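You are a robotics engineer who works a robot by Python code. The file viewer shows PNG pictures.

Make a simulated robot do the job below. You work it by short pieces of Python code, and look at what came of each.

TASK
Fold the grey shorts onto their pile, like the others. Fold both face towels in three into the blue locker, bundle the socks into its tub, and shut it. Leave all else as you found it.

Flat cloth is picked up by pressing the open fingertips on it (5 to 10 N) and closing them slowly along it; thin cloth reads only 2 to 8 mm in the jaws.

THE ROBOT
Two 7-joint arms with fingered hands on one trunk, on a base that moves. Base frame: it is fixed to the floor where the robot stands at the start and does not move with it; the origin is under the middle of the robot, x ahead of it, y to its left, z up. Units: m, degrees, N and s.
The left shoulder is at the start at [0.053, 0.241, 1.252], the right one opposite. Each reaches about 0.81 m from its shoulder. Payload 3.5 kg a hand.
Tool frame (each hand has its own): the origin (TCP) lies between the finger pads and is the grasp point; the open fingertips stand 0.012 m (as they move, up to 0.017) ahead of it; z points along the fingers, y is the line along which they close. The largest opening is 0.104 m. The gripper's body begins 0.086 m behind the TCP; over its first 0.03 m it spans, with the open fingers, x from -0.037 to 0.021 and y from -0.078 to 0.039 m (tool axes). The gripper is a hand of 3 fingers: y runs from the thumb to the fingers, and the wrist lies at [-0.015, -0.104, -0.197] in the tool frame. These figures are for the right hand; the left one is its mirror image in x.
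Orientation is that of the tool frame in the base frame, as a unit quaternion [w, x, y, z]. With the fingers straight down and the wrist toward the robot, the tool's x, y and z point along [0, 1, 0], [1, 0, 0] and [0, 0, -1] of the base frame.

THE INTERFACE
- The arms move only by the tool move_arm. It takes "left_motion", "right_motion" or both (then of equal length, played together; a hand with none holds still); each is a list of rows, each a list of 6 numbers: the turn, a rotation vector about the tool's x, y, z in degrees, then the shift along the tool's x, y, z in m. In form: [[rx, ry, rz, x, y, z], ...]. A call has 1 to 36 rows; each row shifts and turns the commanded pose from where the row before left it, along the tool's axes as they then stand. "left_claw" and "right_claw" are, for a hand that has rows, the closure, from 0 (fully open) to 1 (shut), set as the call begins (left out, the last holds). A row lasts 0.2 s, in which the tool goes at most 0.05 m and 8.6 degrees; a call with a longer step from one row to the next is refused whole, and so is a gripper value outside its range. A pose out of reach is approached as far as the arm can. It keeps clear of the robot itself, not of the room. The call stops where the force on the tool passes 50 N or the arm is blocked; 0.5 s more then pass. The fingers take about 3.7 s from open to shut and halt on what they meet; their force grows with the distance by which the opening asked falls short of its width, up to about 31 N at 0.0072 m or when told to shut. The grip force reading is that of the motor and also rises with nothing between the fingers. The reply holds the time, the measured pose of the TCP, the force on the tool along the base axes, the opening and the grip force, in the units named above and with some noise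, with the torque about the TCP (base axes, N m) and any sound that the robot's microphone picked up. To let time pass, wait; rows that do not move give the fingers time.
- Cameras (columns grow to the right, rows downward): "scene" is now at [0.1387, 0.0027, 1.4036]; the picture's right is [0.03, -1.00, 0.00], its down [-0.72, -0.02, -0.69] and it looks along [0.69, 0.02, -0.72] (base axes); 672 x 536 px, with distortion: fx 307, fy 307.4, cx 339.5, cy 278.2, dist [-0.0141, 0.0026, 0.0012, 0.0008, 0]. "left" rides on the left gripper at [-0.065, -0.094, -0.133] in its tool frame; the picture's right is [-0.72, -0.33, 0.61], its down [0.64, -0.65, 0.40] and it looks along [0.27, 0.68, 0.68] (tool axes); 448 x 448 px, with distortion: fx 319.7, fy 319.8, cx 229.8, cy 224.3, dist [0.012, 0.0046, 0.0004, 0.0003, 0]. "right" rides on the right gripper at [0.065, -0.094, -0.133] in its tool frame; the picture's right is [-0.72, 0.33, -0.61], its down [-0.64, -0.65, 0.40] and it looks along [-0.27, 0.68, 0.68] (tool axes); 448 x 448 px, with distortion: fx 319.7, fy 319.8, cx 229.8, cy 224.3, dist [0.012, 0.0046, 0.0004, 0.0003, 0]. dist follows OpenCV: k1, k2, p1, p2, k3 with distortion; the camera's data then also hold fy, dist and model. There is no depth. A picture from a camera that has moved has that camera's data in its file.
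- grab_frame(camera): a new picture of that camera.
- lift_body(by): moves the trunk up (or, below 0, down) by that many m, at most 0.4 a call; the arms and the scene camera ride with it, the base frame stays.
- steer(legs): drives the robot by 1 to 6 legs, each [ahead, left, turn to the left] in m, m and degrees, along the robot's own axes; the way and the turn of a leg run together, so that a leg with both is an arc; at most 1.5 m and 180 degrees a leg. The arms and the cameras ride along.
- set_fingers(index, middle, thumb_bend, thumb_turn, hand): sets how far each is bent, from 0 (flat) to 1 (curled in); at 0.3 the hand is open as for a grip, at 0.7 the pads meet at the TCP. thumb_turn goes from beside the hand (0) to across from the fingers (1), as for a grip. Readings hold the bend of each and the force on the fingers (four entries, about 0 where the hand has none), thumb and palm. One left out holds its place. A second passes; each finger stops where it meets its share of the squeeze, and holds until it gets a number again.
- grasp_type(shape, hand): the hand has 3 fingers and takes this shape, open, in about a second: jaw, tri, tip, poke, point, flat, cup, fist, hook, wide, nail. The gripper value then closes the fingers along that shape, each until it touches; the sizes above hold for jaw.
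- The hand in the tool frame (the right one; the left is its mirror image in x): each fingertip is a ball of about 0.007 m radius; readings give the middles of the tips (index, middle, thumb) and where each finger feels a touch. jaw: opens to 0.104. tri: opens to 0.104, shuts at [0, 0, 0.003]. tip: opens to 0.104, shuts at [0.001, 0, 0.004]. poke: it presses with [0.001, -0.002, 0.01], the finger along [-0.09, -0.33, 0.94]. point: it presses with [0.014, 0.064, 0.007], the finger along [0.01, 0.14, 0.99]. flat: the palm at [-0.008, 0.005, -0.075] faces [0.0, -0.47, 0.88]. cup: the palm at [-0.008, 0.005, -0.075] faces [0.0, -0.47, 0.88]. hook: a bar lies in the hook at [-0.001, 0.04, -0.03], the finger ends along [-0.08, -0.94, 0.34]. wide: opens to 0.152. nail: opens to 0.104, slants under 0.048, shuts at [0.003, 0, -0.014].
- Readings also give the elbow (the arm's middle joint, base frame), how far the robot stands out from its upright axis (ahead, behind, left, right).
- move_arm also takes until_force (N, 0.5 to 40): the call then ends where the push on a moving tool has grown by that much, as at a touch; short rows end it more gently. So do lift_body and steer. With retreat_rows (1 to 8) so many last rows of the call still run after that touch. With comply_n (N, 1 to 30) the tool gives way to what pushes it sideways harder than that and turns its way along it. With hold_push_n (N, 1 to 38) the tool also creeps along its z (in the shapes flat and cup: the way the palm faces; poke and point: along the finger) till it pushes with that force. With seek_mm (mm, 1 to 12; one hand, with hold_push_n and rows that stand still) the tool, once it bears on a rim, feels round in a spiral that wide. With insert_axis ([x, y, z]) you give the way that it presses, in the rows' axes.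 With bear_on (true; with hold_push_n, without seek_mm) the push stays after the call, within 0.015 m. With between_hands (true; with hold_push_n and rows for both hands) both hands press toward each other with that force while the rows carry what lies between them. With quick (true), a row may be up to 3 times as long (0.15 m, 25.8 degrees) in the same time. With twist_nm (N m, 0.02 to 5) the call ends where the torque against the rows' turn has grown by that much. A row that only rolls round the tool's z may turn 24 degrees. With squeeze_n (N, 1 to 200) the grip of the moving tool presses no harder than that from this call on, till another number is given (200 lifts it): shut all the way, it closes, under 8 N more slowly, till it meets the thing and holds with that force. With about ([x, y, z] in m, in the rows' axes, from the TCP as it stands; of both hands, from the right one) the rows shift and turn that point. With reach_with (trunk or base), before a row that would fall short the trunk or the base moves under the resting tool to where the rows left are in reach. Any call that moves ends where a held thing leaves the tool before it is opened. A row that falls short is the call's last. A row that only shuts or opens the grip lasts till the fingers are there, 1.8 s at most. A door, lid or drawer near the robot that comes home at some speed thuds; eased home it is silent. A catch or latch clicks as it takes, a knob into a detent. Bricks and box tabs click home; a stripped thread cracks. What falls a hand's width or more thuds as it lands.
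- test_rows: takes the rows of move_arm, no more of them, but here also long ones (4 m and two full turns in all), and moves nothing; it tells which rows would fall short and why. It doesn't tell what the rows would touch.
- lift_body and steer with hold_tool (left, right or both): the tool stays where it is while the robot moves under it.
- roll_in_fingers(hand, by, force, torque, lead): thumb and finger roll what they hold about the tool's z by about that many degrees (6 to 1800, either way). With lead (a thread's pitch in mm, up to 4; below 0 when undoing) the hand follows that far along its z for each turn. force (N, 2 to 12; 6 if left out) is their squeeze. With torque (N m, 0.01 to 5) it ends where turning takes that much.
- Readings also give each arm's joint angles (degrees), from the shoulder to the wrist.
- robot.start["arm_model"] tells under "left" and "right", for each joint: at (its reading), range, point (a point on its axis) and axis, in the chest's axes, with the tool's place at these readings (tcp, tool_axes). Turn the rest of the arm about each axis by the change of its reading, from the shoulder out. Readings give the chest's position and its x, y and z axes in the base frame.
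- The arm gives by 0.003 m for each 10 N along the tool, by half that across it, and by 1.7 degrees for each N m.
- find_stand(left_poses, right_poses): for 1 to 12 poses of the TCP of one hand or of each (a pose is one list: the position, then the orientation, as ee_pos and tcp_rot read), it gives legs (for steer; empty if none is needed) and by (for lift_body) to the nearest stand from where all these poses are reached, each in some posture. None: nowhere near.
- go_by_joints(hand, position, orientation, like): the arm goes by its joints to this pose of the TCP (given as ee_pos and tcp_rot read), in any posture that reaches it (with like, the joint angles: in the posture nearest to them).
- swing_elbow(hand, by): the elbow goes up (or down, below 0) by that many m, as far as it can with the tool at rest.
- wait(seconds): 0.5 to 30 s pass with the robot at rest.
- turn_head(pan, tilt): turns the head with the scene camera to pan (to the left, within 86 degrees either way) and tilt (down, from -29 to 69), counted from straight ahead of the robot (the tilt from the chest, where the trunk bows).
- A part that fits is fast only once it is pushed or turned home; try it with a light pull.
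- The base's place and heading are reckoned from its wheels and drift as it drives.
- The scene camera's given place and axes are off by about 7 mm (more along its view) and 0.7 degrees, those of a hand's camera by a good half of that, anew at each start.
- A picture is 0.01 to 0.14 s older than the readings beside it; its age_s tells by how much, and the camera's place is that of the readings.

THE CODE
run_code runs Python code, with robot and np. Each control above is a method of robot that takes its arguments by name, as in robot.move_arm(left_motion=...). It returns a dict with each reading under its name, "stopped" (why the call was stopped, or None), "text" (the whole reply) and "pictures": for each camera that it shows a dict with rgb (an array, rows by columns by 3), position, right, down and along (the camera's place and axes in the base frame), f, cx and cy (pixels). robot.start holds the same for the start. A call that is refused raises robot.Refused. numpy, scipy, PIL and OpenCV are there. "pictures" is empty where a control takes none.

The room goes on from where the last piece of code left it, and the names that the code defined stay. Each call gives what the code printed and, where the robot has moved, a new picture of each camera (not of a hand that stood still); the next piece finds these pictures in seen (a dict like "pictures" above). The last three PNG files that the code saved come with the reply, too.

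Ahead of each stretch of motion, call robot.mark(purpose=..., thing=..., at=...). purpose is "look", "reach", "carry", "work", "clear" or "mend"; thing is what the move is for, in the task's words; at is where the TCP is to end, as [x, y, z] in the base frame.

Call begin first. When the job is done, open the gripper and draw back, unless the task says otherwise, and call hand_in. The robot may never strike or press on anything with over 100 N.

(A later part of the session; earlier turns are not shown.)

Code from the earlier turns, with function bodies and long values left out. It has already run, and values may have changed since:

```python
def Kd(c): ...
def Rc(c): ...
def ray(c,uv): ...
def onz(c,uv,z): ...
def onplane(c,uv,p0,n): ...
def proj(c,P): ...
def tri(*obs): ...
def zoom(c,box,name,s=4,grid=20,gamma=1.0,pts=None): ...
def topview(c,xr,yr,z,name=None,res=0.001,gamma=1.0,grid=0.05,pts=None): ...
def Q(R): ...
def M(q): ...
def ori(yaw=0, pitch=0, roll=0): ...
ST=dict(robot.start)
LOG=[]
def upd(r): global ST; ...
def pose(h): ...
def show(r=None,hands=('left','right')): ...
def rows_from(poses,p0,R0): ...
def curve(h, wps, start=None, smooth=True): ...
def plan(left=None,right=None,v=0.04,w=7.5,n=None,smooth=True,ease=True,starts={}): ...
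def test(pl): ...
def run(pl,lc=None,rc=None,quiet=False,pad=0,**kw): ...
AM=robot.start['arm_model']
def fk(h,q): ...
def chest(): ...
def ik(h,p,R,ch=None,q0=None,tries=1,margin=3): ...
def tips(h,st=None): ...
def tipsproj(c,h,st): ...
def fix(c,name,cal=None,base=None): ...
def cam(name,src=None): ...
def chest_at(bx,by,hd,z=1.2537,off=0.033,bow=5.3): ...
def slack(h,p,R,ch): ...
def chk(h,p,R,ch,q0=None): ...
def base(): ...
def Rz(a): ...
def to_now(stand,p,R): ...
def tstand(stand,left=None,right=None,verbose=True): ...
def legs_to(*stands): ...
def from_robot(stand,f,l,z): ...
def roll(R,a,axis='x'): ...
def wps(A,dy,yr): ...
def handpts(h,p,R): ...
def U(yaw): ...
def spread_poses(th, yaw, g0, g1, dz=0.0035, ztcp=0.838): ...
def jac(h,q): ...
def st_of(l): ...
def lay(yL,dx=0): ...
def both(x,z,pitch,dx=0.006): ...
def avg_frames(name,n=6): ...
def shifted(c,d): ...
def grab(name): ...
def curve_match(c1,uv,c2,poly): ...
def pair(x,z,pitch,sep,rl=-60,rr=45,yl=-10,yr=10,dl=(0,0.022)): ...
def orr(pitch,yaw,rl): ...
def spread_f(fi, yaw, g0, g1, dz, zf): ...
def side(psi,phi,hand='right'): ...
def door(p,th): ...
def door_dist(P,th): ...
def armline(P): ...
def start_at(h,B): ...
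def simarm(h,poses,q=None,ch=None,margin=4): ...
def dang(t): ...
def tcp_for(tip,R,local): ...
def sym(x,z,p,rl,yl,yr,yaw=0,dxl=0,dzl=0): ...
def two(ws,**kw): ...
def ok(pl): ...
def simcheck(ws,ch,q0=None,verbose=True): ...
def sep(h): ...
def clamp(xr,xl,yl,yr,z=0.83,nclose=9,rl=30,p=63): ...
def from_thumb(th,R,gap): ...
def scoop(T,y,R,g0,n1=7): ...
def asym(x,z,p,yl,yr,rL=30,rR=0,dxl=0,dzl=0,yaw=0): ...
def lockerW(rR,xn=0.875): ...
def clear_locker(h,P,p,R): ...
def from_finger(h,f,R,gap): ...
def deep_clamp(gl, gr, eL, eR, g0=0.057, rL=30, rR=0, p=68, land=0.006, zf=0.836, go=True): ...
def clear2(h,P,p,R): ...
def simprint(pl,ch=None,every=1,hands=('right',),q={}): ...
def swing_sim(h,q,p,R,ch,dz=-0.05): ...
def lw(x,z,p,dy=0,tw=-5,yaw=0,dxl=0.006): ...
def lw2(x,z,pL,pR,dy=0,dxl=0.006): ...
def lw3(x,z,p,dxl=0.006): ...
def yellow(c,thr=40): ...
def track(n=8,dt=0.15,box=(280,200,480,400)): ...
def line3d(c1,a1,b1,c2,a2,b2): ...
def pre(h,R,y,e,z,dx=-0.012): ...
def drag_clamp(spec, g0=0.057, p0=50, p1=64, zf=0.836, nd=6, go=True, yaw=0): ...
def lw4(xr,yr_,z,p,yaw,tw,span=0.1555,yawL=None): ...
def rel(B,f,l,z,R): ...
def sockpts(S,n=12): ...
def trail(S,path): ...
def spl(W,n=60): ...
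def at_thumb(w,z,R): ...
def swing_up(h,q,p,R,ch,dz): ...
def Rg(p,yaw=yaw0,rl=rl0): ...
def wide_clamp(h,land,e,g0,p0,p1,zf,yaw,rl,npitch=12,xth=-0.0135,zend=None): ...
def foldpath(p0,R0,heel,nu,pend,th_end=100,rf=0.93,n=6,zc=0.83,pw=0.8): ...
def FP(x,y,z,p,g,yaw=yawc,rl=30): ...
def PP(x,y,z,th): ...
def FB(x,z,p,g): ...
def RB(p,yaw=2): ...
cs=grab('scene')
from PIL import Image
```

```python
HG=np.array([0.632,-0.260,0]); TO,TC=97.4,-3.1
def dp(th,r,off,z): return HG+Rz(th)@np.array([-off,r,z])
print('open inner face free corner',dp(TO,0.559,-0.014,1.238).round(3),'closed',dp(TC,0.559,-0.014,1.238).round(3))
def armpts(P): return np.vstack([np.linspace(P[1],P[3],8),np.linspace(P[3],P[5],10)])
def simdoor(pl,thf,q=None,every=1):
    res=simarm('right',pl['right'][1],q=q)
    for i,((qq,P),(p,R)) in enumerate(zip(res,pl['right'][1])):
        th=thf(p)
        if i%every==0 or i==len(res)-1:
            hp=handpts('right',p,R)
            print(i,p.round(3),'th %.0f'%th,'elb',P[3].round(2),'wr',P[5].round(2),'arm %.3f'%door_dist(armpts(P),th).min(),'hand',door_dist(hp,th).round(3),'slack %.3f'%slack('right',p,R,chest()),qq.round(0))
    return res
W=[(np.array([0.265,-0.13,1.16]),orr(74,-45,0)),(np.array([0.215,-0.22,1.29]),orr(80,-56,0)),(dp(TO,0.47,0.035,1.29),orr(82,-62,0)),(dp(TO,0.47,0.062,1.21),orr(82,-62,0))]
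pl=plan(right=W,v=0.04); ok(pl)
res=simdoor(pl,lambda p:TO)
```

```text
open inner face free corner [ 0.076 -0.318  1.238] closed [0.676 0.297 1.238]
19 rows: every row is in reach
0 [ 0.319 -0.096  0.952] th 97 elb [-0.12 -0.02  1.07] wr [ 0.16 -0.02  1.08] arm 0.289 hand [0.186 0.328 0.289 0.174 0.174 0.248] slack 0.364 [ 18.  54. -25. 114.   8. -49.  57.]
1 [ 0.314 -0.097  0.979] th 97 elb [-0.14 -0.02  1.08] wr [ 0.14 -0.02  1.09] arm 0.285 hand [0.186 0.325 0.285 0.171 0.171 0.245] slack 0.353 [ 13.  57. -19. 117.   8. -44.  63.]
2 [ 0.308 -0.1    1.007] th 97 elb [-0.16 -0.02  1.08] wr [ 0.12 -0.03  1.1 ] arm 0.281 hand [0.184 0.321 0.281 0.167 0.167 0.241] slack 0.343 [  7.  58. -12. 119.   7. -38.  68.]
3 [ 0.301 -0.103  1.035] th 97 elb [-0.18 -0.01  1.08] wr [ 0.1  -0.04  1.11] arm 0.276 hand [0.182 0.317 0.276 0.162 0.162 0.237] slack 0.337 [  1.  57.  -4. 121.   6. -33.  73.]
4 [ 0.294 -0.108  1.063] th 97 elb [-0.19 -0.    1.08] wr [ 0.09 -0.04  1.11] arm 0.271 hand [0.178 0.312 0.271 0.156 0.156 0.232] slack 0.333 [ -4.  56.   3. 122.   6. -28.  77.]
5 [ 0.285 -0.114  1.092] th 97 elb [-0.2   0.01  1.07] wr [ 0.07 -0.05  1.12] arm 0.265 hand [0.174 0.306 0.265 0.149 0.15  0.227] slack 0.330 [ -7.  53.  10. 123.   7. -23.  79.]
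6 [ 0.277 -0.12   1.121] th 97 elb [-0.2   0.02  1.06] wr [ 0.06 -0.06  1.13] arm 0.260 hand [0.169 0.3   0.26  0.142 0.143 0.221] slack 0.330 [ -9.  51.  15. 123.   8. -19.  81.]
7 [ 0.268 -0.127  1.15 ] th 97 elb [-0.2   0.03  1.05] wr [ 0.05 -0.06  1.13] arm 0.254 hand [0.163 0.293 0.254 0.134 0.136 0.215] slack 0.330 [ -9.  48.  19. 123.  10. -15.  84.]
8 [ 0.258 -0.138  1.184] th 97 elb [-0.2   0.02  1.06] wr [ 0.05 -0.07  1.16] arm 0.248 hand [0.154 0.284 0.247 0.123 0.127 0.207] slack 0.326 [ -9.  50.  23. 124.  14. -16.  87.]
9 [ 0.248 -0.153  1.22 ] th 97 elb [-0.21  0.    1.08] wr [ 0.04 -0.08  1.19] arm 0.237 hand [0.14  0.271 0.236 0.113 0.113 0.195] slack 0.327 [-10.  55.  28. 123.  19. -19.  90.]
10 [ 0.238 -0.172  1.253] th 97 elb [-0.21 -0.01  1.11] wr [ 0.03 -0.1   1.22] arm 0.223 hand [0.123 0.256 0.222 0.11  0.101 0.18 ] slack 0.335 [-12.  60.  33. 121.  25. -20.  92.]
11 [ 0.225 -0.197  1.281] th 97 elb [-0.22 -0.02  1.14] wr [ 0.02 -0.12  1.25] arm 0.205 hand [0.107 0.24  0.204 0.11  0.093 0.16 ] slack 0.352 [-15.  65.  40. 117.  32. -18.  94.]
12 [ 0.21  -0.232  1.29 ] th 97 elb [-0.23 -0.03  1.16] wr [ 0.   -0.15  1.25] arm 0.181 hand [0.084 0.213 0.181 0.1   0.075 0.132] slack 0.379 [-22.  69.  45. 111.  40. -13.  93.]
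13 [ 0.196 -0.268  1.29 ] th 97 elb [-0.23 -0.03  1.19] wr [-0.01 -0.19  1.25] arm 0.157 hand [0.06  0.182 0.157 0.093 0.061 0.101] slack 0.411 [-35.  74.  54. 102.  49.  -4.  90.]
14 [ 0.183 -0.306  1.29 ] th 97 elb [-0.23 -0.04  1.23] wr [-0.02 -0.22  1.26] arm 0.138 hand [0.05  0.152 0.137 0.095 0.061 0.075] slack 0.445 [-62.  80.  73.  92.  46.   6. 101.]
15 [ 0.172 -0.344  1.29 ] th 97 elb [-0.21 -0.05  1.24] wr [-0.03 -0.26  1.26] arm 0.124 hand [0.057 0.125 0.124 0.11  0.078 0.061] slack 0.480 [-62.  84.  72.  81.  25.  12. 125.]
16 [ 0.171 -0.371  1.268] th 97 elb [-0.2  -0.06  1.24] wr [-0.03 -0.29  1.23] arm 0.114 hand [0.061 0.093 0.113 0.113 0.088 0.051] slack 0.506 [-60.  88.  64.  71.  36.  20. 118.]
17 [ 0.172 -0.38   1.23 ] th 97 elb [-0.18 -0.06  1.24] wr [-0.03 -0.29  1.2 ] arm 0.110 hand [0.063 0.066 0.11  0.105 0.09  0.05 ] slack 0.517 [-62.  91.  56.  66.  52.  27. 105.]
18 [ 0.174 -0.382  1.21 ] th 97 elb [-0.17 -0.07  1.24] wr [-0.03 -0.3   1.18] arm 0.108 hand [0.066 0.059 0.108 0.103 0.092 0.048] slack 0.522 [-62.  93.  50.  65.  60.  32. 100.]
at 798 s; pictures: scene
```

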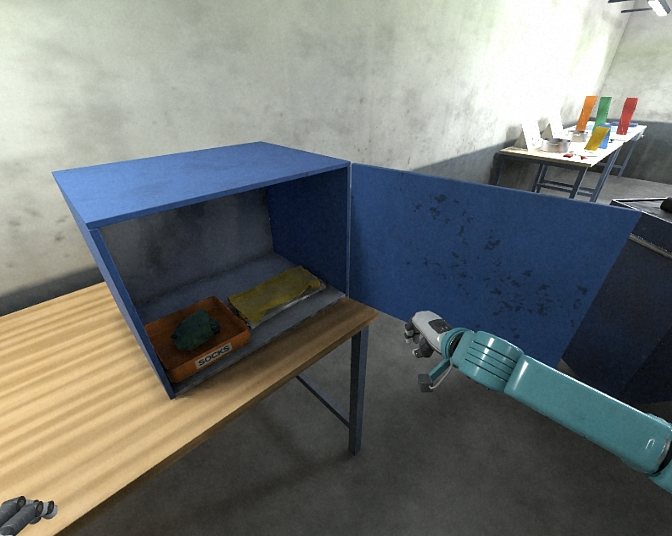

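```python
def palm(yaw,lean): return Rz(yaw)@orr(lean,0,0)
print(palm(-33,24).round(2)); print(pose('right')[1].round(2))
W=[(np.array([0.275,-0.13,1.16]),palm(-45,20)),(np.array([0.22,-0.22,1.29]),palm(-56,14)),(dp(TO,0.47,0.035,1.29),palm(-62,10)),(dp(TO,0.47,0.062,1.21),palm(-62,10))]
pl=plan(right=W,v=0.04); ok(pl)
res=simdoor(pl,lambda p:TO)
q1=res[-1][0]
def th_of(p,off=0.025):
    v=np.array(p)[:2]-HG[:2]; r=np.linalg.norm(v)
    a=np.degrees(np.arctan2(v[1],v[0]))%360-90
    return min(TO,a-np.degrees(np.arcsin(off/r)))
S=[(dp(th,r,0.025,z),palm(yaw,lean)) for th,r,z,yaw,lean in [(TO,.47,1.21,-62,10),(85,.465,1.21,-55,10),(70,.46,1.205,-45,10),(55,.455,1.205,-33,12),(40,.45,1.2,-22,18),(25,.45,1.195,-12,30),(10,.45,1.19,-6,42),(TC,.45,1.19,-3,52)]]
pl2=plan(right=S,v=0.04,starts={'right':W[-1]})
res2=simdoor(pl2,th_of,q=q1)
```

```text
[[ 0.54  0.77  0.34]
 [ 0.84 -0.5  -0.22]
 [ 0.    0.41 -0.91]]
[[ 0.55  0.77  0.34]
 [ 0.84 -0.5  -0.22]
 [ 0.    0.4  -0.92]]
17 rows: every row is in reach
0 [ 0.318 -0.096  0.959] th 97 elb [-0.11 -0.03  1.07] wr [ 0.17 -0.01  1.1 ] arm 0.293 hand [0.186 0.33  0.293 0.175 0.176 0.251] slack 0.361 [ 22.  54. -27. 115.  11. -56.  54.]
1 [ 0.312 -0.098  0.998] th 97 elb [-0.11 -0.04  1.09] wr [ 0.16 -0.01  1.14] arm 0.295 hand [0.184 0.329 0.295 0.172 0.174 0.252] slack 0.344 [ 26.  56. -26. 119.  16. -63.  53.]
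2 [ 0.305 -0.103  1.037] th 97 elb [-0.11 -0.05  1.1 ] wr [ 0.16 -0.01  1.18] arm 0.294 hand [0.181 0.327 0.295 0.167 0.171 0.25 ] slack 0.332 [ 30.  58. -24. 122.  21. -70.  53.]
3 [ 0.297 -0.11   1.075] th 97 elb [-0.1  -0.06  1.12] wr [ 0.16 -0.01  1.22] arm 0.289 hand [0.175 0.323 0.293 0.161 0.166 0.247] slack 0.325 [ 35.  60. -22. 124.  27. -76.  52.]
4 [ 0.288 -0.118  1.113] th 97 elb [-0.09 -0.06  1.13] wr [ 0.15 -0.02  1.26] arm 0.282 hand [0.168 0.316 0.29  0.152 0.159 0.242] slack 0.325 [ 41.  61. -21. 124.  32. -82.  50.]
5 [ 0.278 -0.127  1.15 ] th 97 elb [-0.08 -0.07  1.15] wr [ 0.15 -0.02  1.3 ] arm 0.276 hand [0.16  0.309 0.291 0.143 0.152 0.237] slack 0.329 [ 48.  61. -19. 123.  36. -88.  48.]
6 [ 0.267 -0.139  1.187] th 97 elb [-0.07 -0.07  1.17] wr [ 0.14 -0.03  1.34] arm 0.269 hand [0.15  0.302 0.294 0.136 0.15  0.235] slack 0.342 [ 55.  60. -19. 120.  40. -95.  46.]
7 [ 0.256 -0.154  1.222] th 97 elb [-0.06 -0.08  1.18] wr [ 0.14 -0.04  1.38] arm 0.261 hand [0.136 0.295 0.298 0.135 0.153 0.236] slack 0.361 [  63.   59.  -20.  115.   42. -100.   42.]
8 [ 0.245 -0.173  1.255] th 97 elb [-0.05 -0.08  1.2 ] wr [ 0.14 -0.06  1.41] arm 0.254 hand [0.119 0.29  0.303 0.141 0.162 0.238] slack 0.385 [  71.   59.  -21.  109.   43. -104.   38.]
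9 [ 0.231 -0.198  1.282] th 97 elb [-0.04 -0.08  1.22] wr [ 0.13 -0.08  1.45] arm 0.249 hand [0.101 0.282 0.305 0.148 0.17  0.239] slack 0.413 [  78.   58.  -22.  101.   43. -106.   34.]
10 [ 0.214 -0.232  1.29 ] th 97 elb [-0.04 -0.08  1.23] wr [ 0.12 -0.12  1.46] arm 0.242 hand [0.076 0.26  0.292 0.142 0.164 0.225] slack 0.440 [  81.   59.  -23.   94.   42. -105.   29.]
11 [ 0.198 -0.269  1.29 ] th 97 elb [-0.05 -0.08  1.24] wr [ 0.11 -0.15  1.46] arm 0.232 hand [0.051 0.234 0.272 0.137 0.157 0.206] slack 0.465 [  83.   60.  -23.   86.   41. -102.   24.]
12 [ 0.184 -0.306  1.29 ] th 97 elb [-0.04 -0.08  1.25] wr [ 0.1  -0.19  1.46] arm 0.221 hand [0.04  0.211 0.255 0.139 0.156 0.191] slack 0.493 [ 86.  59. -24.  76.  39. -98.  18.]
13 [ 0.172 -0.344  1.29 ] th 97 elb [-0.03 -0.08  1.26] wr [ 0.09 -0.23  1.46] arm 0.210 hand [0.049 0.191 0.242 0.15  0.163 0.182] slack 0.524 [ 92.  57. -26.  64.  36. -94.  12.]
14 [ 0.171 -0.371  1.268] th 97 elb [-0.03 -0.08  1.26] wr [ 0.09 -0.26  1.44] arm 0.190 hand [0.058 0.159 0.214 0.146 0.153 0.158] slack 0.540 [ 93.  56. -27.  56.  35. -88.   8.]
15 [ 0.172 -0.38   1.23 ] th 97 elb [-0.04 -0.08  1.24] wr [ 0.09 -0.27  1.41] arm 0.161 hand [0.064 0.121 0.175 0.125 0.126 0.119] slack 0.536 [ 85.  58. -25.  58.  37. -84.  10.]
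16 [ 0.174 -0.382  1.21 ] th 97 elb [-0.04 -0.08  1.23] wr [ 0.1  -0.27  1.39] arm 0.146 hand [0.066 0.103 0.155 0.117 0.114 0.099] slack 0.533 [ 81.  59. -24.  59.  39. -82.  12.]
0 [ 0.171 -0.362  1.21 ] th 97 elb [-0.06 -0.08  1.22] wr [ 0.09 -0.25  1.39] arm 0.155 hand [0.046 0.115 0.162 0.099 0.1   0.101] slack 0.514 [ 76.  62. -23.  68.  41. -85.  16.]
1 [ 0.168 -0.323  1.21 ] th 95 elb [-0.09 -0.08  1.21] wr [ 0.09 -0.21  1.39] arm 0.156 hand [0.029 0.127 0.168 0.085 0.091 0.104] slack 0.478 [ 68.  67. -20.  81.  45. -89.  23.]
2 [ 0.167 -0.283  1.21 ] th 90 elb [-0.11 -0.08  1.21] wr [ 0.08 -0.17  1.39] arm 0.146 hand [0.029 0.127 0.163 0.083 0.092 0.102] slack 0.444 [ 61.  71. -16.  92.  51. -91.  29.]
3 [ 0.167 -0.243  1.21 ] th 85 elb [-0.14 -0.08  1.21] wr [ 0.08 -0.14  1.39] arm 0.139 hand [0.029 0.126 0.158 0.08  0.093 0.101] slack 0.411 [ 55.  75. -13. 102.  56. -91.  34.]
4 [ 0.171 -0.203  1.209] th 80 elb [-0.15 -0.07  1.22] wr [ 0.07 -0.11  1.38] arm 0.135 hand [0.028 0.121 0.153 0.077 0.093 0.098] slack 0.380 [ 51.  78. -10. 110.  60. -92.  39.]
5 [ 0.18  -0.165  1.206] th 75 elb [-0.15 -0.07  1.22] wr [ 0.08 -0.07  1.38] arm 0.131 hand [0.028 0.114 0.148 0.072 0.092 0.096] slack 0.353 [ 50.  78. -10. 117.  62. -93.  42.]
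6 [ 0.191 -0.126  1.205] th 70 elb [-0.14 -0.08  1.21] wr [ 0.08 -0.04  1.38] arm 0.129 hand [0.028 0.107 0.146 0.067 0.091 0.095] slack 0.329 [ 53.  75. -12. 123.  62. -97.  45.]
7 [ 0.205 -0.089  1.205] th 65 elb [-0.12 -0.08  1.2 ] wr [ 0.09 -0.01  1.38] arm 0.131 hand [0.028 0.098 0.146 0.064 0.091 0.095] slack 0.309 [  57.   71.  -14.  128.   62. -101.   48.]
8 [ 0.224 -0.054  1.205] th 60 elb [-0.08 -0.08  1.19] wr [0.1  0.02 1.38] arm 0.135 hand [0.027 0.089 0.147 0.06  0.09  0.098] slack 0.294 [  62.   65.  -18.  131.   61. -104.   50.]
9 [ 0.245 -0.02   1.205] th 55 elb [-0.05 -0.08  1.19] wr [0.12 0.05 1.38] arm 0.143 hand [0.027 0.083 0.151 0.058 0.09  0.102] slack 0.285 [  66.   59.  -22.  133.   59. -107.   51.]
10 [0.268 0.012 1.204] th 50 elb [-0.02 -0.07  1.18] wr [0.13 0.07 1.37] arm 0.151 hand [0.026 0.078 0.154 0.056 0.089 0.105] slack 0.278 [  69.   53.  -27.  135.   56. -108.   53.]
11 [0.295 0.041 1.202] th 45 elb [ 0.01 -0.07  1.18] wr [0.15 0.09 1.36] arm 0.159 hand [0.026 0.075 0.159 0.054 0.087 0.11 ] slack 0.277 [  71.   47.  -31.  135.   51. -108.   54.]
12 [0.324 0.069 1.2  ] th 40 elb [ 0.04 -0.06  1.17] wr [0.17 0.11 1.36] arm 0.167 hand [0.025 0.076 0.166 0.052 0.085 0.116] slack 0.283 [  72.   42.  -36.  134.   47. -106.   53.]
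13 [0.354 0.095 1.198] th 35 elb [ 0.06 -0.04  1.17] wr [0.19 0.13 1.34] arm 0.176 hand [0.024 0.084 0.176 0.052 0.085 0.124] slack 0.287 [  72.   37.  -40.  133.   40. -102.   53.]
14 [0.387 0.118 1.197] th 30 elb [ 0.08 -0.03  1.16] wr [0.21 0.15 1.33] arm 0.189 hand [0.023 0.098 0.188 0.053 0.085 0.133] slack 0.298 [ 72.  33. -44. 130.  34. -96.  52.]
15 [0.421 0.138 1.195] th 25 elb [ 0.09 -0.02  1.15] wr [0.23 0.16 1.31] arm 0.202 hand [0.022 0.114 0.202 0.053 0.086 0.142] slack 0.315 [ 71.  30. -48. 126.  28. -89.  51.]
16 [0.457 0.155 1.193] th 20 elb [ 0.11 -0.    1.14] wr [0.26 0.17 1.3 ] arm 0.215 hand [0.021 0.13  0.214 0.054 0.087 0.151] slack 0.337 [ 70.  26. -51. 121.  21. -82.  50.]
17 [0.494 0.17  1.191] th 15 elb [0.12 0.01 1.14] wr [0.29 0.18 1.28] arm 0.226 hand [0.02  0.147 0.225 0.055 0.089 0.158] slack 0.363 [ 70.  22. -53. 114.  16. -74.  50.]
18 [0.532 0.179 1.19 ] th 10 elb [0.13 0.03 1.13] wr [0.32 0.19 1.27] arm 0.235 hand [0.019 0.163 0.235 0.058 0.091 0.165] slack 0.394 [ 70.  18. -55. 106.  11. -65.  49.]
19 [0.572 0.186 1.19 ] th 5 elb [0.15 0.04 1.13] wr [0.36 0.19 1.25] arm 0.242 hand [0.018 0.176 0.241 0.061 0.093 0.17 ] slack 0.428 [ 70.  14. -56.  97.   7. -56.  50.]
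20 [0.611 0.19  1.19 ] th -1 elb [0.16 0.06 1.13] wr [0.39 0.19 1.24] arm 0.246 hand [0.018 0.186 0.245 0.065 0.094 0.173] slack 0.464 [ 70.   9. -56.  86.   2. -46.  51.]
21 [0.631 0.191 1.19 ] th -3 elb [0.17 0.07 1.13] wr [0.41 0.19 1.23] arm 0.247 hand [0.018 0.19  0.246 0.067 0.095 0.174] slack 0.483 [ 71.   7. -56.  80.  -1. -40.  52.]
at 798 s; pictures: scene
```

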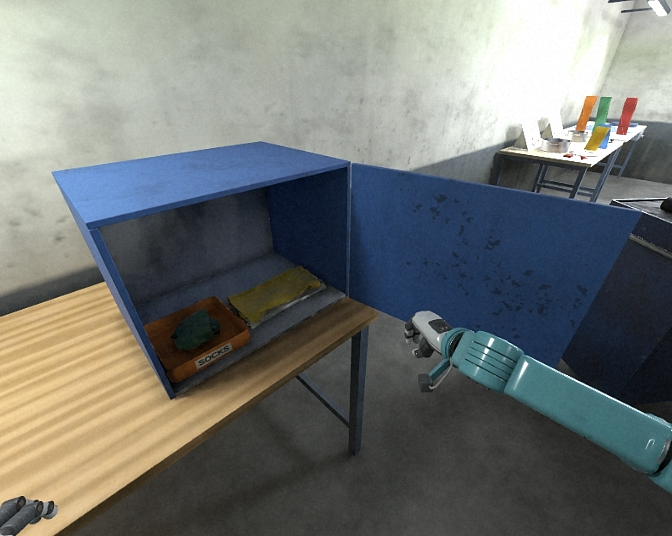

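```python
W=[(np.array([0.28,-0.135,1.16]),palm(-45,21)),(np.array([0.22,-0.225,1.288]),palm(-56,16)),(dp(TO,0.47,0.035,1.288),palm(-62,11)),(dp(TO,0.47,0.060,1.21),palm(-62,10))]
pl=plan(right=W,v=0.04)
if ok(pl):
    robot.mark(purpose='reach',thing='blue locker door',at=W[-1][0].round(3).tolist())
    r=run(pl)
```

```text
17 rows: every row is in reach
t 801.6 stopped: None | base [-0.0025, 0.4564, -28.4] chest [0.0267, 0.4393, 1.249] 
  right [0.1734, -0.3803, 1.2096] [0.085, 0.967, 0.24, 0.021] F [0.0, -0.7, 0.7] gap 0.0092 grip 0.0 ff [0.0, 0.0, 0.0, 0.1, 0.0, 0.1] q [79.0, 58.8, -21.4, 60.5, 37.1, -82.8, 11.4] elb [-0.043, -0.083, 1.226]
  extra {"right joints allow a turn about the tool's z of": [70.0, -40.0], 'stops so far': 2}
at 802 s; pictures: scene, right
```

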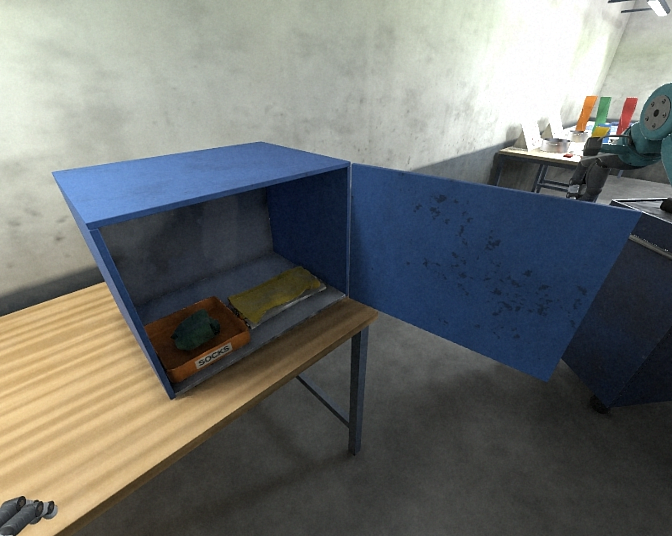

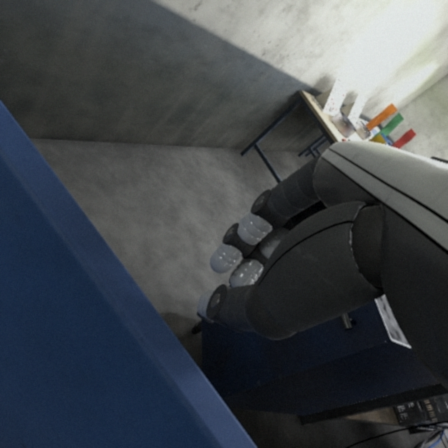

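```python
cr=grab('right')
for uv in [(0,101),(255,447),(0,140),(225,447)]:
    p=onz(cr,uv,1.238); print(uv,p.round(3),((p-HG)@Rz(TO)).round(3))
S=[(dp(th,r,0.028,z),palm(yaw,lean)) for th,r,z,yaw,lean in [(TO,.47,1.208,-62,10),(85,.46,1.206,-55,10),(70,.45,1.204,-45,10),(55,.44,1.202,-34,12),(40,.435,1.198,-23,19),(25,.44,1.193,-13,31),(9,.45,1.19,-6,43)]]
den=plan(right=S,v=0.04,w=1000,n=400,ease=False)['right'][1]
wts=np.r_[0.35,0.4,0.45,0.5,0.6,0.75,0.9,np.ones(17),np.linspace(0.95,0.2,12)]
idx=np.clip((np.cumsum(wts)/wts.sum()*400).round().astype(int)-1,0,399)
ps=[den[i] for i in idx]; p0,R0=pose('right')
pl={'right':(rows_from(ps,p0,R0),ps)}
print(np.round([np.linalg.norm(x[3:]) for x in pl['right'][0]],3))
res=simdoor(pl,th_of,every=4)
good=ok(pl)
```

```text
(0, 101) [ 0.261 -0.298  1.238] [0.01  0.373 1.238]
(255, 447) [ 0.126 -0.316  1.238] [0.009 0.509 1.238]
(0, 140) [ 0.246 -0.292  1.238] [0.018 0.387 1.238]
(225, 447) [ 0.134 -0.307  1.238] [0.018 0.5   1.238]
[0.009 0.011 0.011 0.013 0.016 0.02  0.024 0.025 0.025 0.027 0.025 0.027 0.025 0.025 0.027 0.025 0.025 0.027 0.025 0.025 0.027 0.025 0.027 0.025 0.025 0.022
 0.022 0.02  0.016 0.016 0.014 0.013 0.009 0.009 0.007 0.005]
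0 [ 0.172 -0.371  1.209] th 97 elb [-0.05 -0.08  1.22] wr [ 0.09 -0.26  1.39] arm 0.150 hand [0.055 0.108 0.158 0.107 0.105 0.099] slack 0.522 [ 77.  60. -21.  64.  38. -84.  13.]
4 [ 0.17  -0.321  1.207] th 94 elb [-0.09 -0.08  1.21] wr [ 0.09 -0.21  1.38] arm 0.153 hand [0.029 0.126 0.165 0.083 0.088 0.101] slack 0.476 [ 66.  66. -16.  82.  44. -89.  22.]
8 [ 0.173 -0.227  1.206] th 83 elb [-0.13 -0.08  1.2 ] wr [ 0.08 -0.13  1.38] arm 0.128 hand [0.028 0.121 0.152 0.076 0.09  0.096] slack 0.399 [ 51.  73.  -8. 105.  54. -94.  34.]
12 [ 0.202 -0.126  1.204] th 70 elb [-0.11 -0.08  1.19] wr [ 0.09 -0.04  1.38] arm 0.116 hand [0.028 0.105 0.143 0.066 0.09  0.093] slack 0.334 [  53.   69.  -10.  122.   58. -101.   43.]
16 [ 0.252 -0.036  1.202] th 56 elb [-0.04 -0.08  1.18] wr [0.13 0.03 1.37] arm 0.130 hand [0.027 0.08  0.143 0.056 0.088 0.098] slack 0.298 [  64.   56.  -20.  130.   55. -108.   48.]
20 [0.319 0.044 1.199] th 43 elb [ 0.03 -0.06  1.16] wr [0.17 0.1  1.35] arm 0.156 hand [0.026 0.065 0.156 0.051 0.084 0.11 ] slack 0.287 [  69.   43.  -32.  132.   45. -106.   50.]
24 [0.397 0.111 1.194] th 29 elb [ 0.08 -0.03  1.14] wr [0.21 0.15 1.32] arm 0.188 hand [0.023 0.094 0.188 0.051 0.085 0.133] slack 0.303 [ 68.  32. -42. 129.  30. -94.  49.]
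28 [0.465 0.152 1.192] th 19 elb [0.11 0.   1.13] wr [0.27 0.17 1.29] arm 0.216 hand [0.021 0.132 0.216 0.054 0.088 0.152] slack 0.342 [ 67.  24. -49. 120.  18. -81.  48.]
32 [0.513 0.173 1.19 ] th 12 elb [0.13 0.02 1.12] wr [0.31 0.18 1.27] arm 0.231 hand [0.02  0.155 0.23  0.057 0.09  0.162] slack 0.378 [ 67.  19. -52. 111.  12. -70.  47.]
35 [0.534 0.18  1.19 ] th 9 elb [0.14 0.03 1.12] wr [0.32 0.19 1.26] arm 0.236 hand [0.019 0.163 0.235 0.058 0.091 0.166] slack 0.395 [ 67.  17. -53. 106.  10. -65.  47.]
36 rows: every row is in reach
at 802 s; pictures: scene
```

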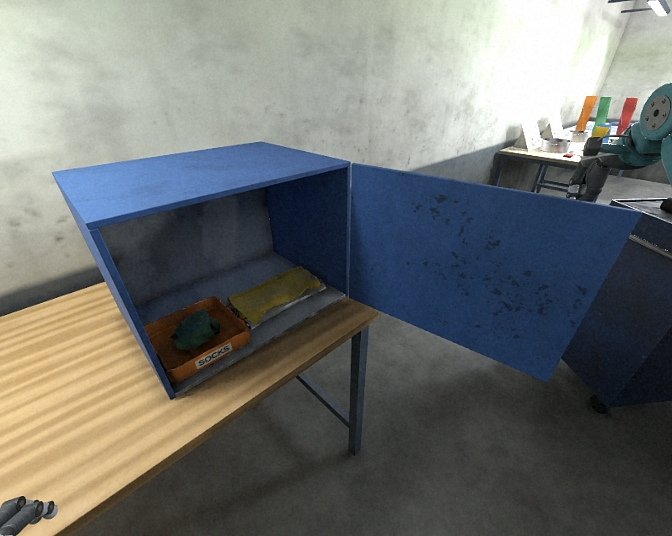

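```python
print('left elbow from hinge',np.linalg.norm(np.array(ST['left_elbow'])[:2]-HG[:2]).round(3), np.linalg.norm(handpts('left',*pose('left'))[:,:2]-HG[:2],axis=1).round(3))
robot.mark(purpose='work',thing='blue locker door',at=ps[-1][0].round(3).tolist())
r=run(pl)
```

```text
left elbow from hinge 1.198 [0.779 0.846 0.932 0.782 0.826 0.882]
t 809.2 stopped: None | base [-0.0025, 0.4564, -28.4] chest [0.0268, 0.4393, 1.2486] 
  right [0.5332, 0.1809, 1.1912] [0.271, 0.691, 0.624, 0.246] F [0.2, -1.0, 1.8] gap 0.0106 grip 0.0 ff [0.0, 0.0, 0.1, 0.0, 0.1, 0.1] q [70.0, 18.5, -55.7, 106.5, 10.8, -64.7, 50.2] elb [0.135, 0.025, 1.135]
  extra {"right joints allow a turn about the tool's z of": [100.0, -200.0], 'stops so far': 2}
at 809 s; pictures: scene, right
```

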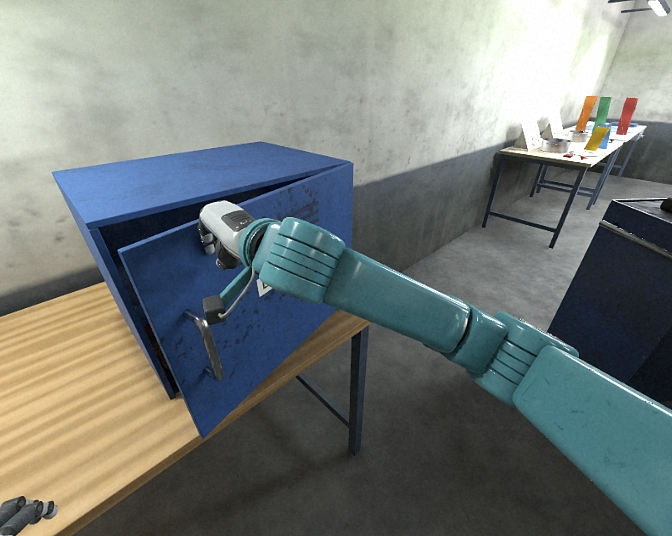

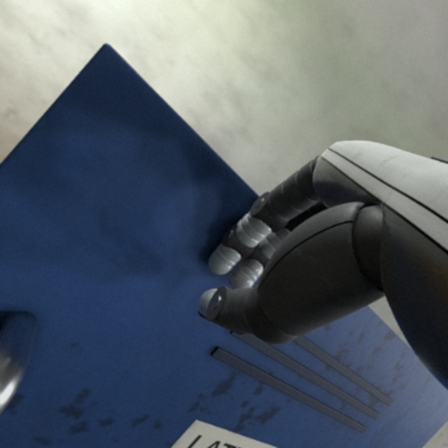

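```python
cs=grab('scene'); cr=grab('right')
p=onz(cs,(118,250),1.238); print('free top corner',p.round(3),np.degrees(np.arctan2(*(p-HG)[1::-1]))-90)
p=onz(cs,(203,437),0.828); print('free bottom corner',p.round(3),np.degrees(np.arctan2(*(p-HG)[1::-1]))-90)
c0=robot.start['pictures']['scene']
Image.fromarray(np.array(c0['rgb'])).resize((1344,1072),Image.LANCZOS).save('s0.png')
print(tips('right'))
```

```text
free top corner [0.544 0.297 1.238] 8.96043848455632
free bottom corner [0.536 0.296 0.828] 9.824166156930303
[[0.5455 0.185  1.1963]
 [0.5436 0.169  1.1966]
 [0.5253 0.1813 1.1806]]
at 809 s; pictures: s0.png
```

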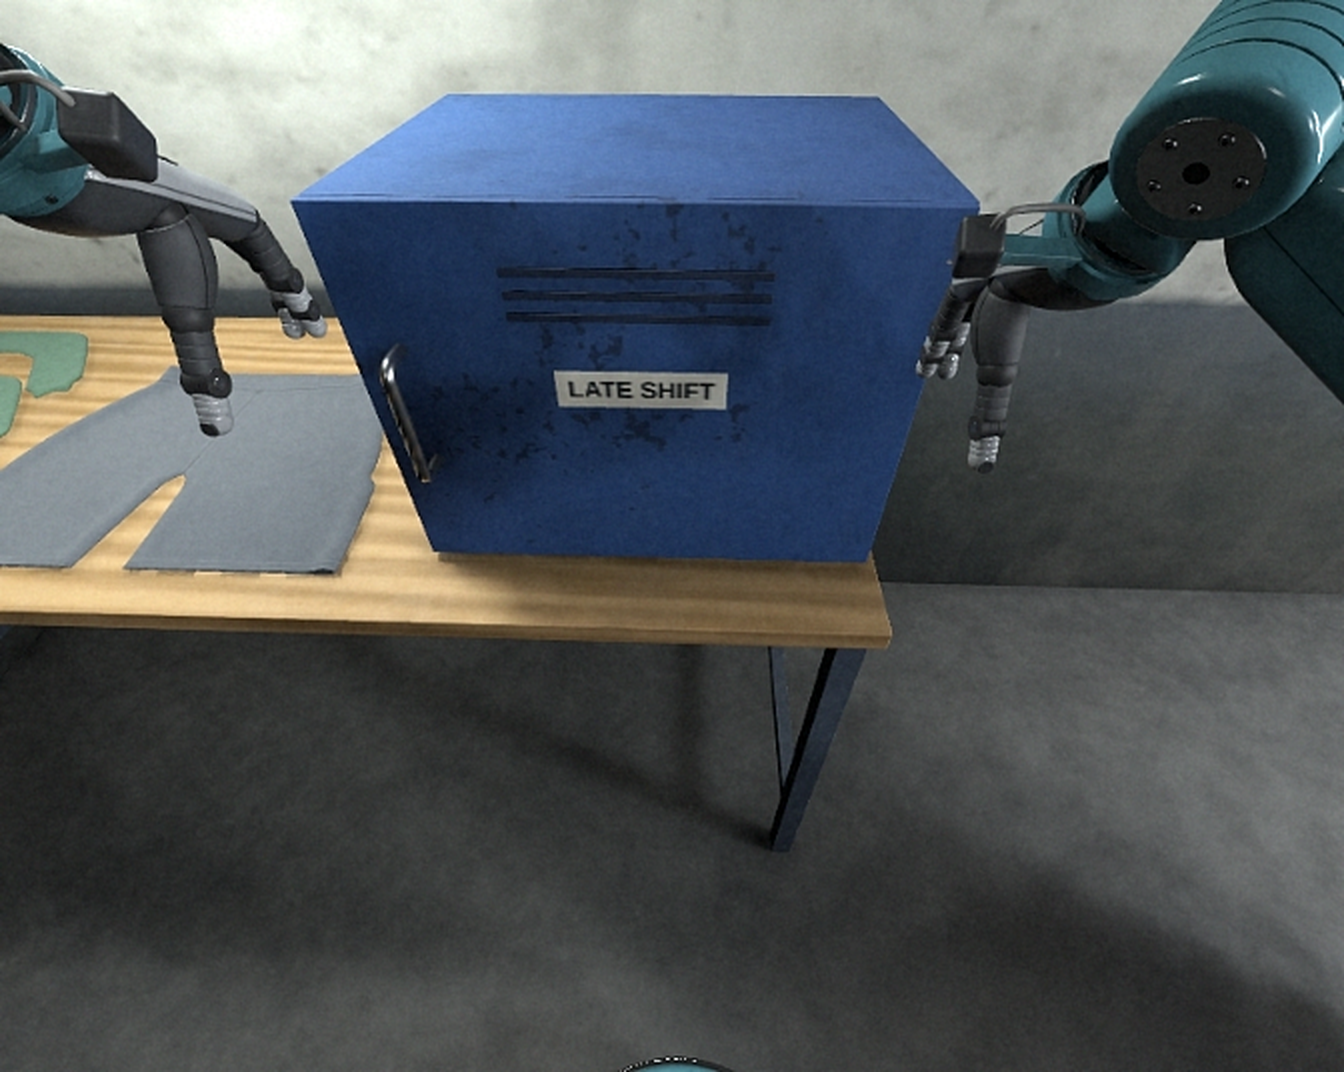

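```python
S=[(dp(3,.45,0.028,1.19),palm(-4.5,47)),(dp(-3.1,.45,0.028,1.19),palm(-3,50)),(dp(-6,.45,0.028,1.19),palm(-3,50))]
den=plan(right=S,v=0.04,w=1000,n=400,ease=False)['right'][1]
wts=np.r_[np.ones(17),0.8,0.7,np.full(12,0.55)]
idx=np.clip((np.cumsum(wts)/wts.sum()*400).round().astype(int)-1,0,399)
ps=[den[i] for i in idx]; p0,R0=pose('right')
pl={'right':(rows_from(ps,p0,R0),ps)}
print(np.round([np.linalg.norm(x[3:]) for x in pl['right'][0]],4))
if ok(pl):
    robot.mark(purpose='work',thing='blue locker door',at=S[1][0].round(3).tolist())
    r=run(pl,until_force=5)
    print(r['text'][:600])
```

```text
[0.0047 0.0048 0.0047 0.0047 0.0048 0.0048 0.0048 0.0044 0.0047 0.0048 0.0047 0.0047 0.0047 0.0047 0.0047 0.0047 0.0047 0.0039 0.0033 0.0027 0.0024 0.0027
 0.0027 0.0027 0.0024 0.0027 0.0027 0.0027 0.0024 0.0027 0.0027]
31 rows: every row is in reach
t 815.4 stopped: stopped in row 28 (right hand): the force on the tool changed by as much as was asked; the commanded pose now lies on the row's line, as far along as the tool got | base [-0.0025, 0.4565, -28.4] chest [0.0258, 0.4396, 1.249] 
  right [0.6362, 0.192, 1.1909] [0.31, 0.657, 0.623, 0.289] F [-4.7, 0.3, 1.5] gap 0.0106 grip 0.2 ff [0.0, 5.5, 0.1, 0.1, 0.1, 0.1] q [73.2, 5.9, -57.3, 77.3, 2.1, -41.3, 51.1] elb [0.178, 0.077, 1.146]
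  extra {'right_touch': [None, [-0.012, 0.0292, -0.0002], None], "right joints allow a turn about the tool's z of": [90.0, -40.0], 'heard': 'click', 'stops so far': 2, 'stopped in row 28 (right hand)': "the force on the tool changed by as much as was asked; the commanded pose now lies on the row's line, as far along as the tool got"}
time: 815.4
left_ee_pos: [0.483, 0.5094, 0.9301]
left_tcp_rot: [0.259, 0.82, 0.487, 0.152]
left_force: [-0.7, 0.2, -1.1]
left_torque: [-0.07, -0.17, 0.03]
left_finger_gap: 0.0462
left_grip_force: 0.0
left_shape: jaw
left_bend: [0.52, 0.52, 0.52, 1.0]
left_finger forces: [0.0, 0.0, 0.0, 0.0, 0.1, 0.0]
left_fingertips: [[-0.0064, 0.0299, 0.0041], [0.011, 0.03, 0.0039], [0.0002, -0.0309, 0.0036]]
left_joint angles: [-8.3, 66.4, -34.8, 136.7, -38.5, -55.1, 91.9]
left_elbow: [0.278, 0.884, 1.11]
right_ee_pos: [0.6362, 0.192, 1.1909]
right_tcp_rot: [0.31, 0.657, 0.623, 0.289]
right_force: [-4.7, 0.3
at 815 s; pictures: scene, right
```

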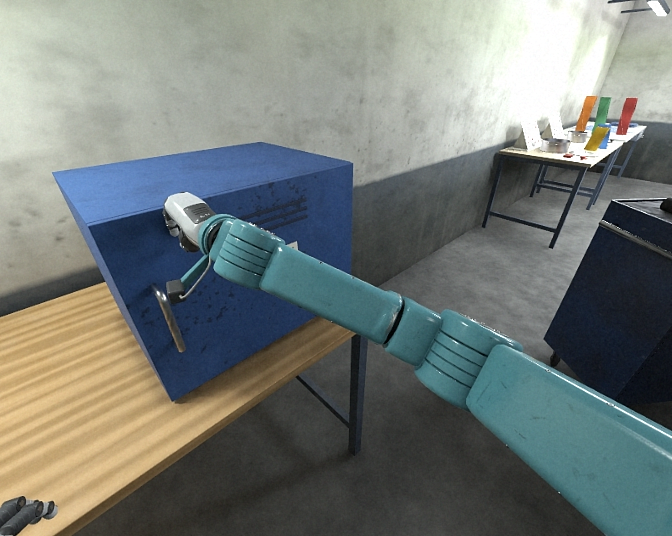

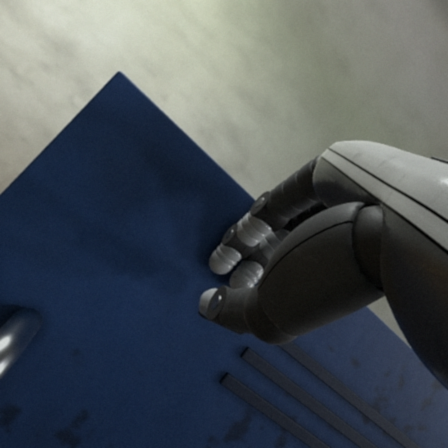

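```python
W=[(np.array([0.55,0.17,1.18]),palm(-7,47)),(np.array([0.38,0.02,1.02]),palm(-24,32))]
pl=plan(right=W,v=0.03)
n=len(pl['right'][0]); print(n)
pl['left']=([[0]*6]*n,[pose('left')]*n)
if ok(pl):
    robot.mark(purpose='clear',thing='blue locker door',at=W[-1][0].tolist())
    r=run(pl,lc=0.0,rc=0.0,pad=2)
```

```text
14
14 rows: every row is in reach
t 818.9 stopped: None | base [-0.0025, 0.4564, -28.4] chest [0.0267, 0.4393, 1.2484] 
  right [0.382, 0.0191, 1.0185] [0.228, 0.805, 0.526, 0.151] F [0.9, -1.3, 1.3] gap 0.0969 grip 0.0 ff [0.0, 0.0, 0.1, 0.0, 0.1, 0.0] q [41.5, 49.6, -50.1, 124.2, 2.0, -63.2, 63.1] elb [-0.049, -0.038, 1.086]
  left [0.4837, 0.5092, 0.9298] [0.259, 0.82, 0.487, 0.152] F [-0.9, 0.1, -1.0] gap 0.0983 grip 0.0 ff [0.0, 0.0, 0.0, 0.1, 0.0, 0.0] q [-8.3, 66.6, -34.7, 136.8, -38.4, -55.2, 91.9] elb [0.278, 0.884, 1.11]
  extra {'left_mean force': [-0.99, 0.05, -0.95], 'right_mean force': [0.6, -1.19, 1.06], "left joints allow a turn about the tool's z of": [60.0, -110.0], "right joints allow a turn about the tool's z of": [110.0, -270.0], 'stops so far': 2}
at 819 s; pictures: scene, right, left
```

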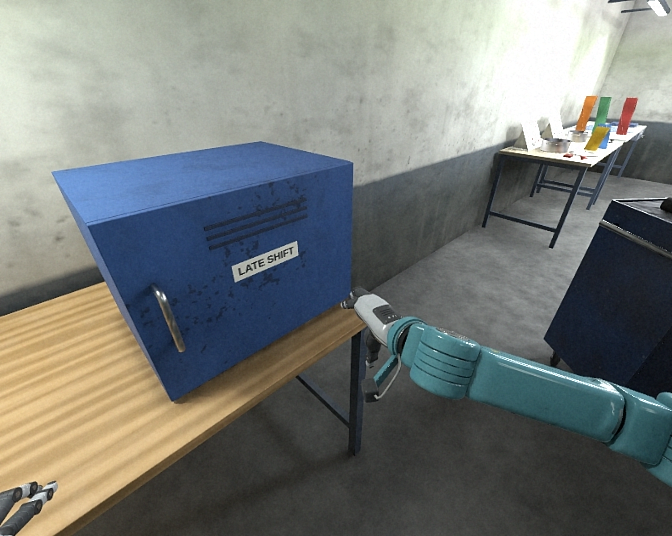

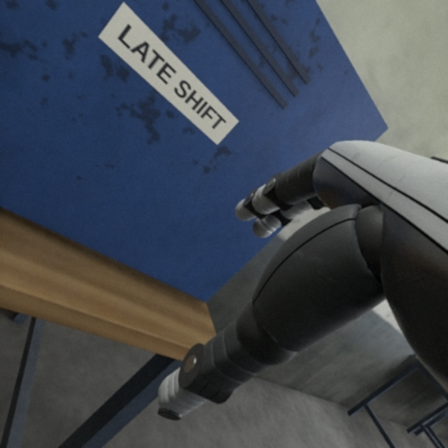

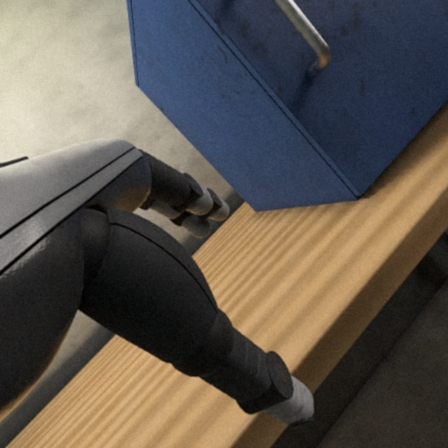

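```python
robot.mark(purpose='look',thing='grey shorts on their pile',at=pose('right')[0].round(3).tolist())
r=upd(robot.turn_head(pan=66,tilt=28))
cs=grab('scene')
Image.fromarray(cs['rgb']).resize((1344,1072),Image.LANCZOS).save('s.png')
```

```text
at 821 s; pictures: scene, s.png
```

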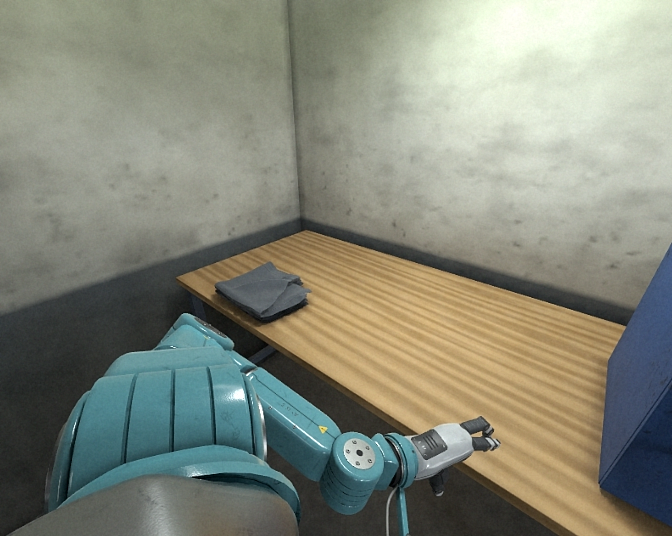

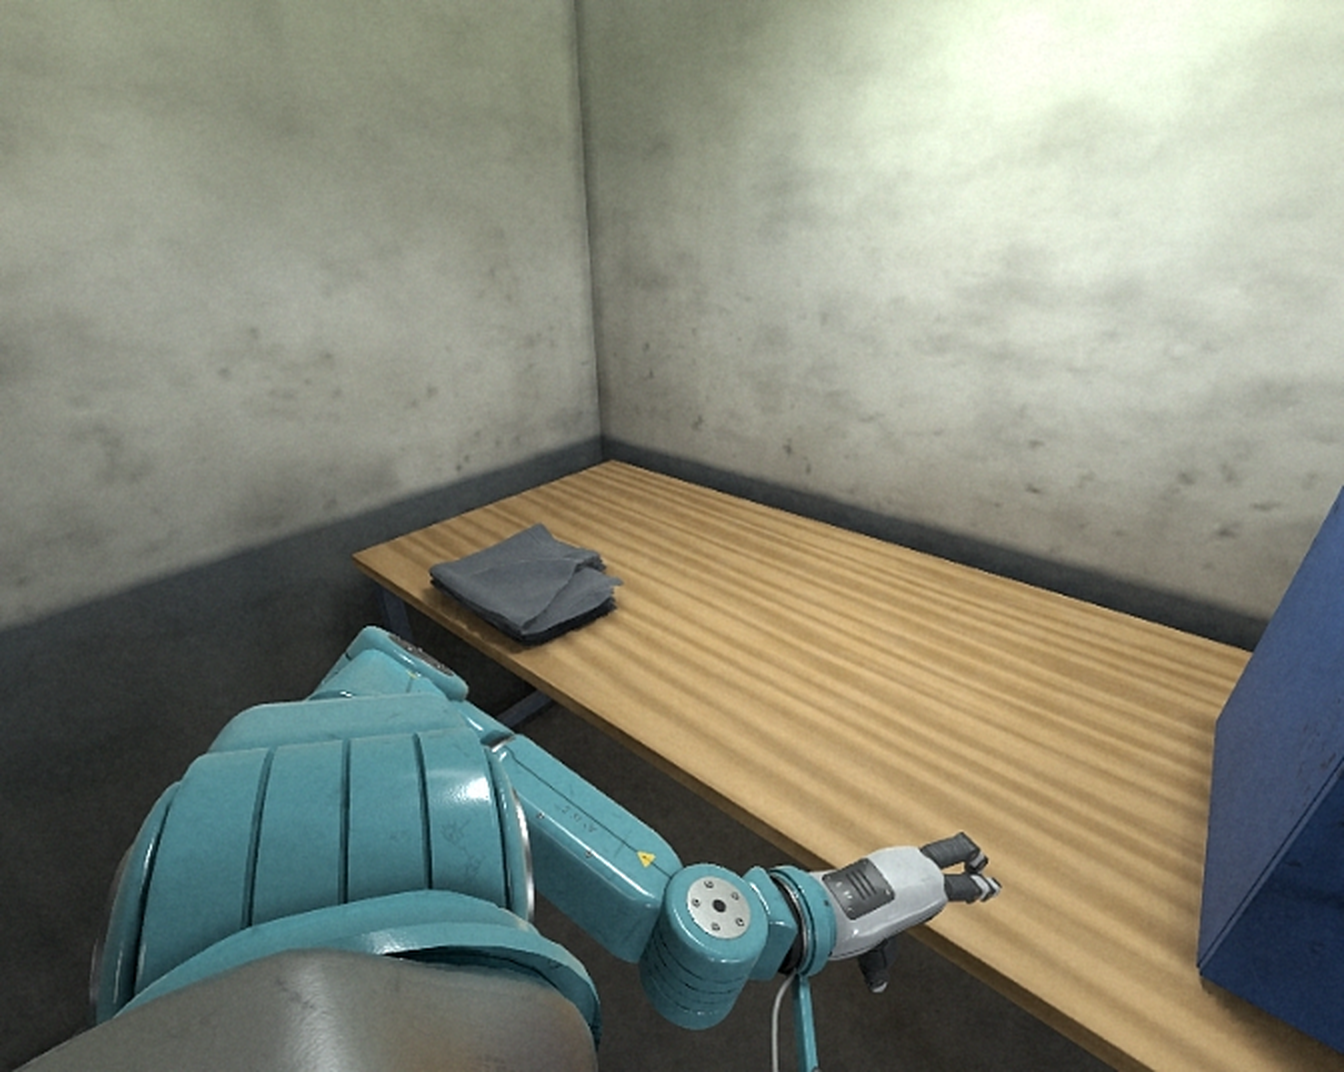

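Request:
hand_in()

```text
Handed in.
```

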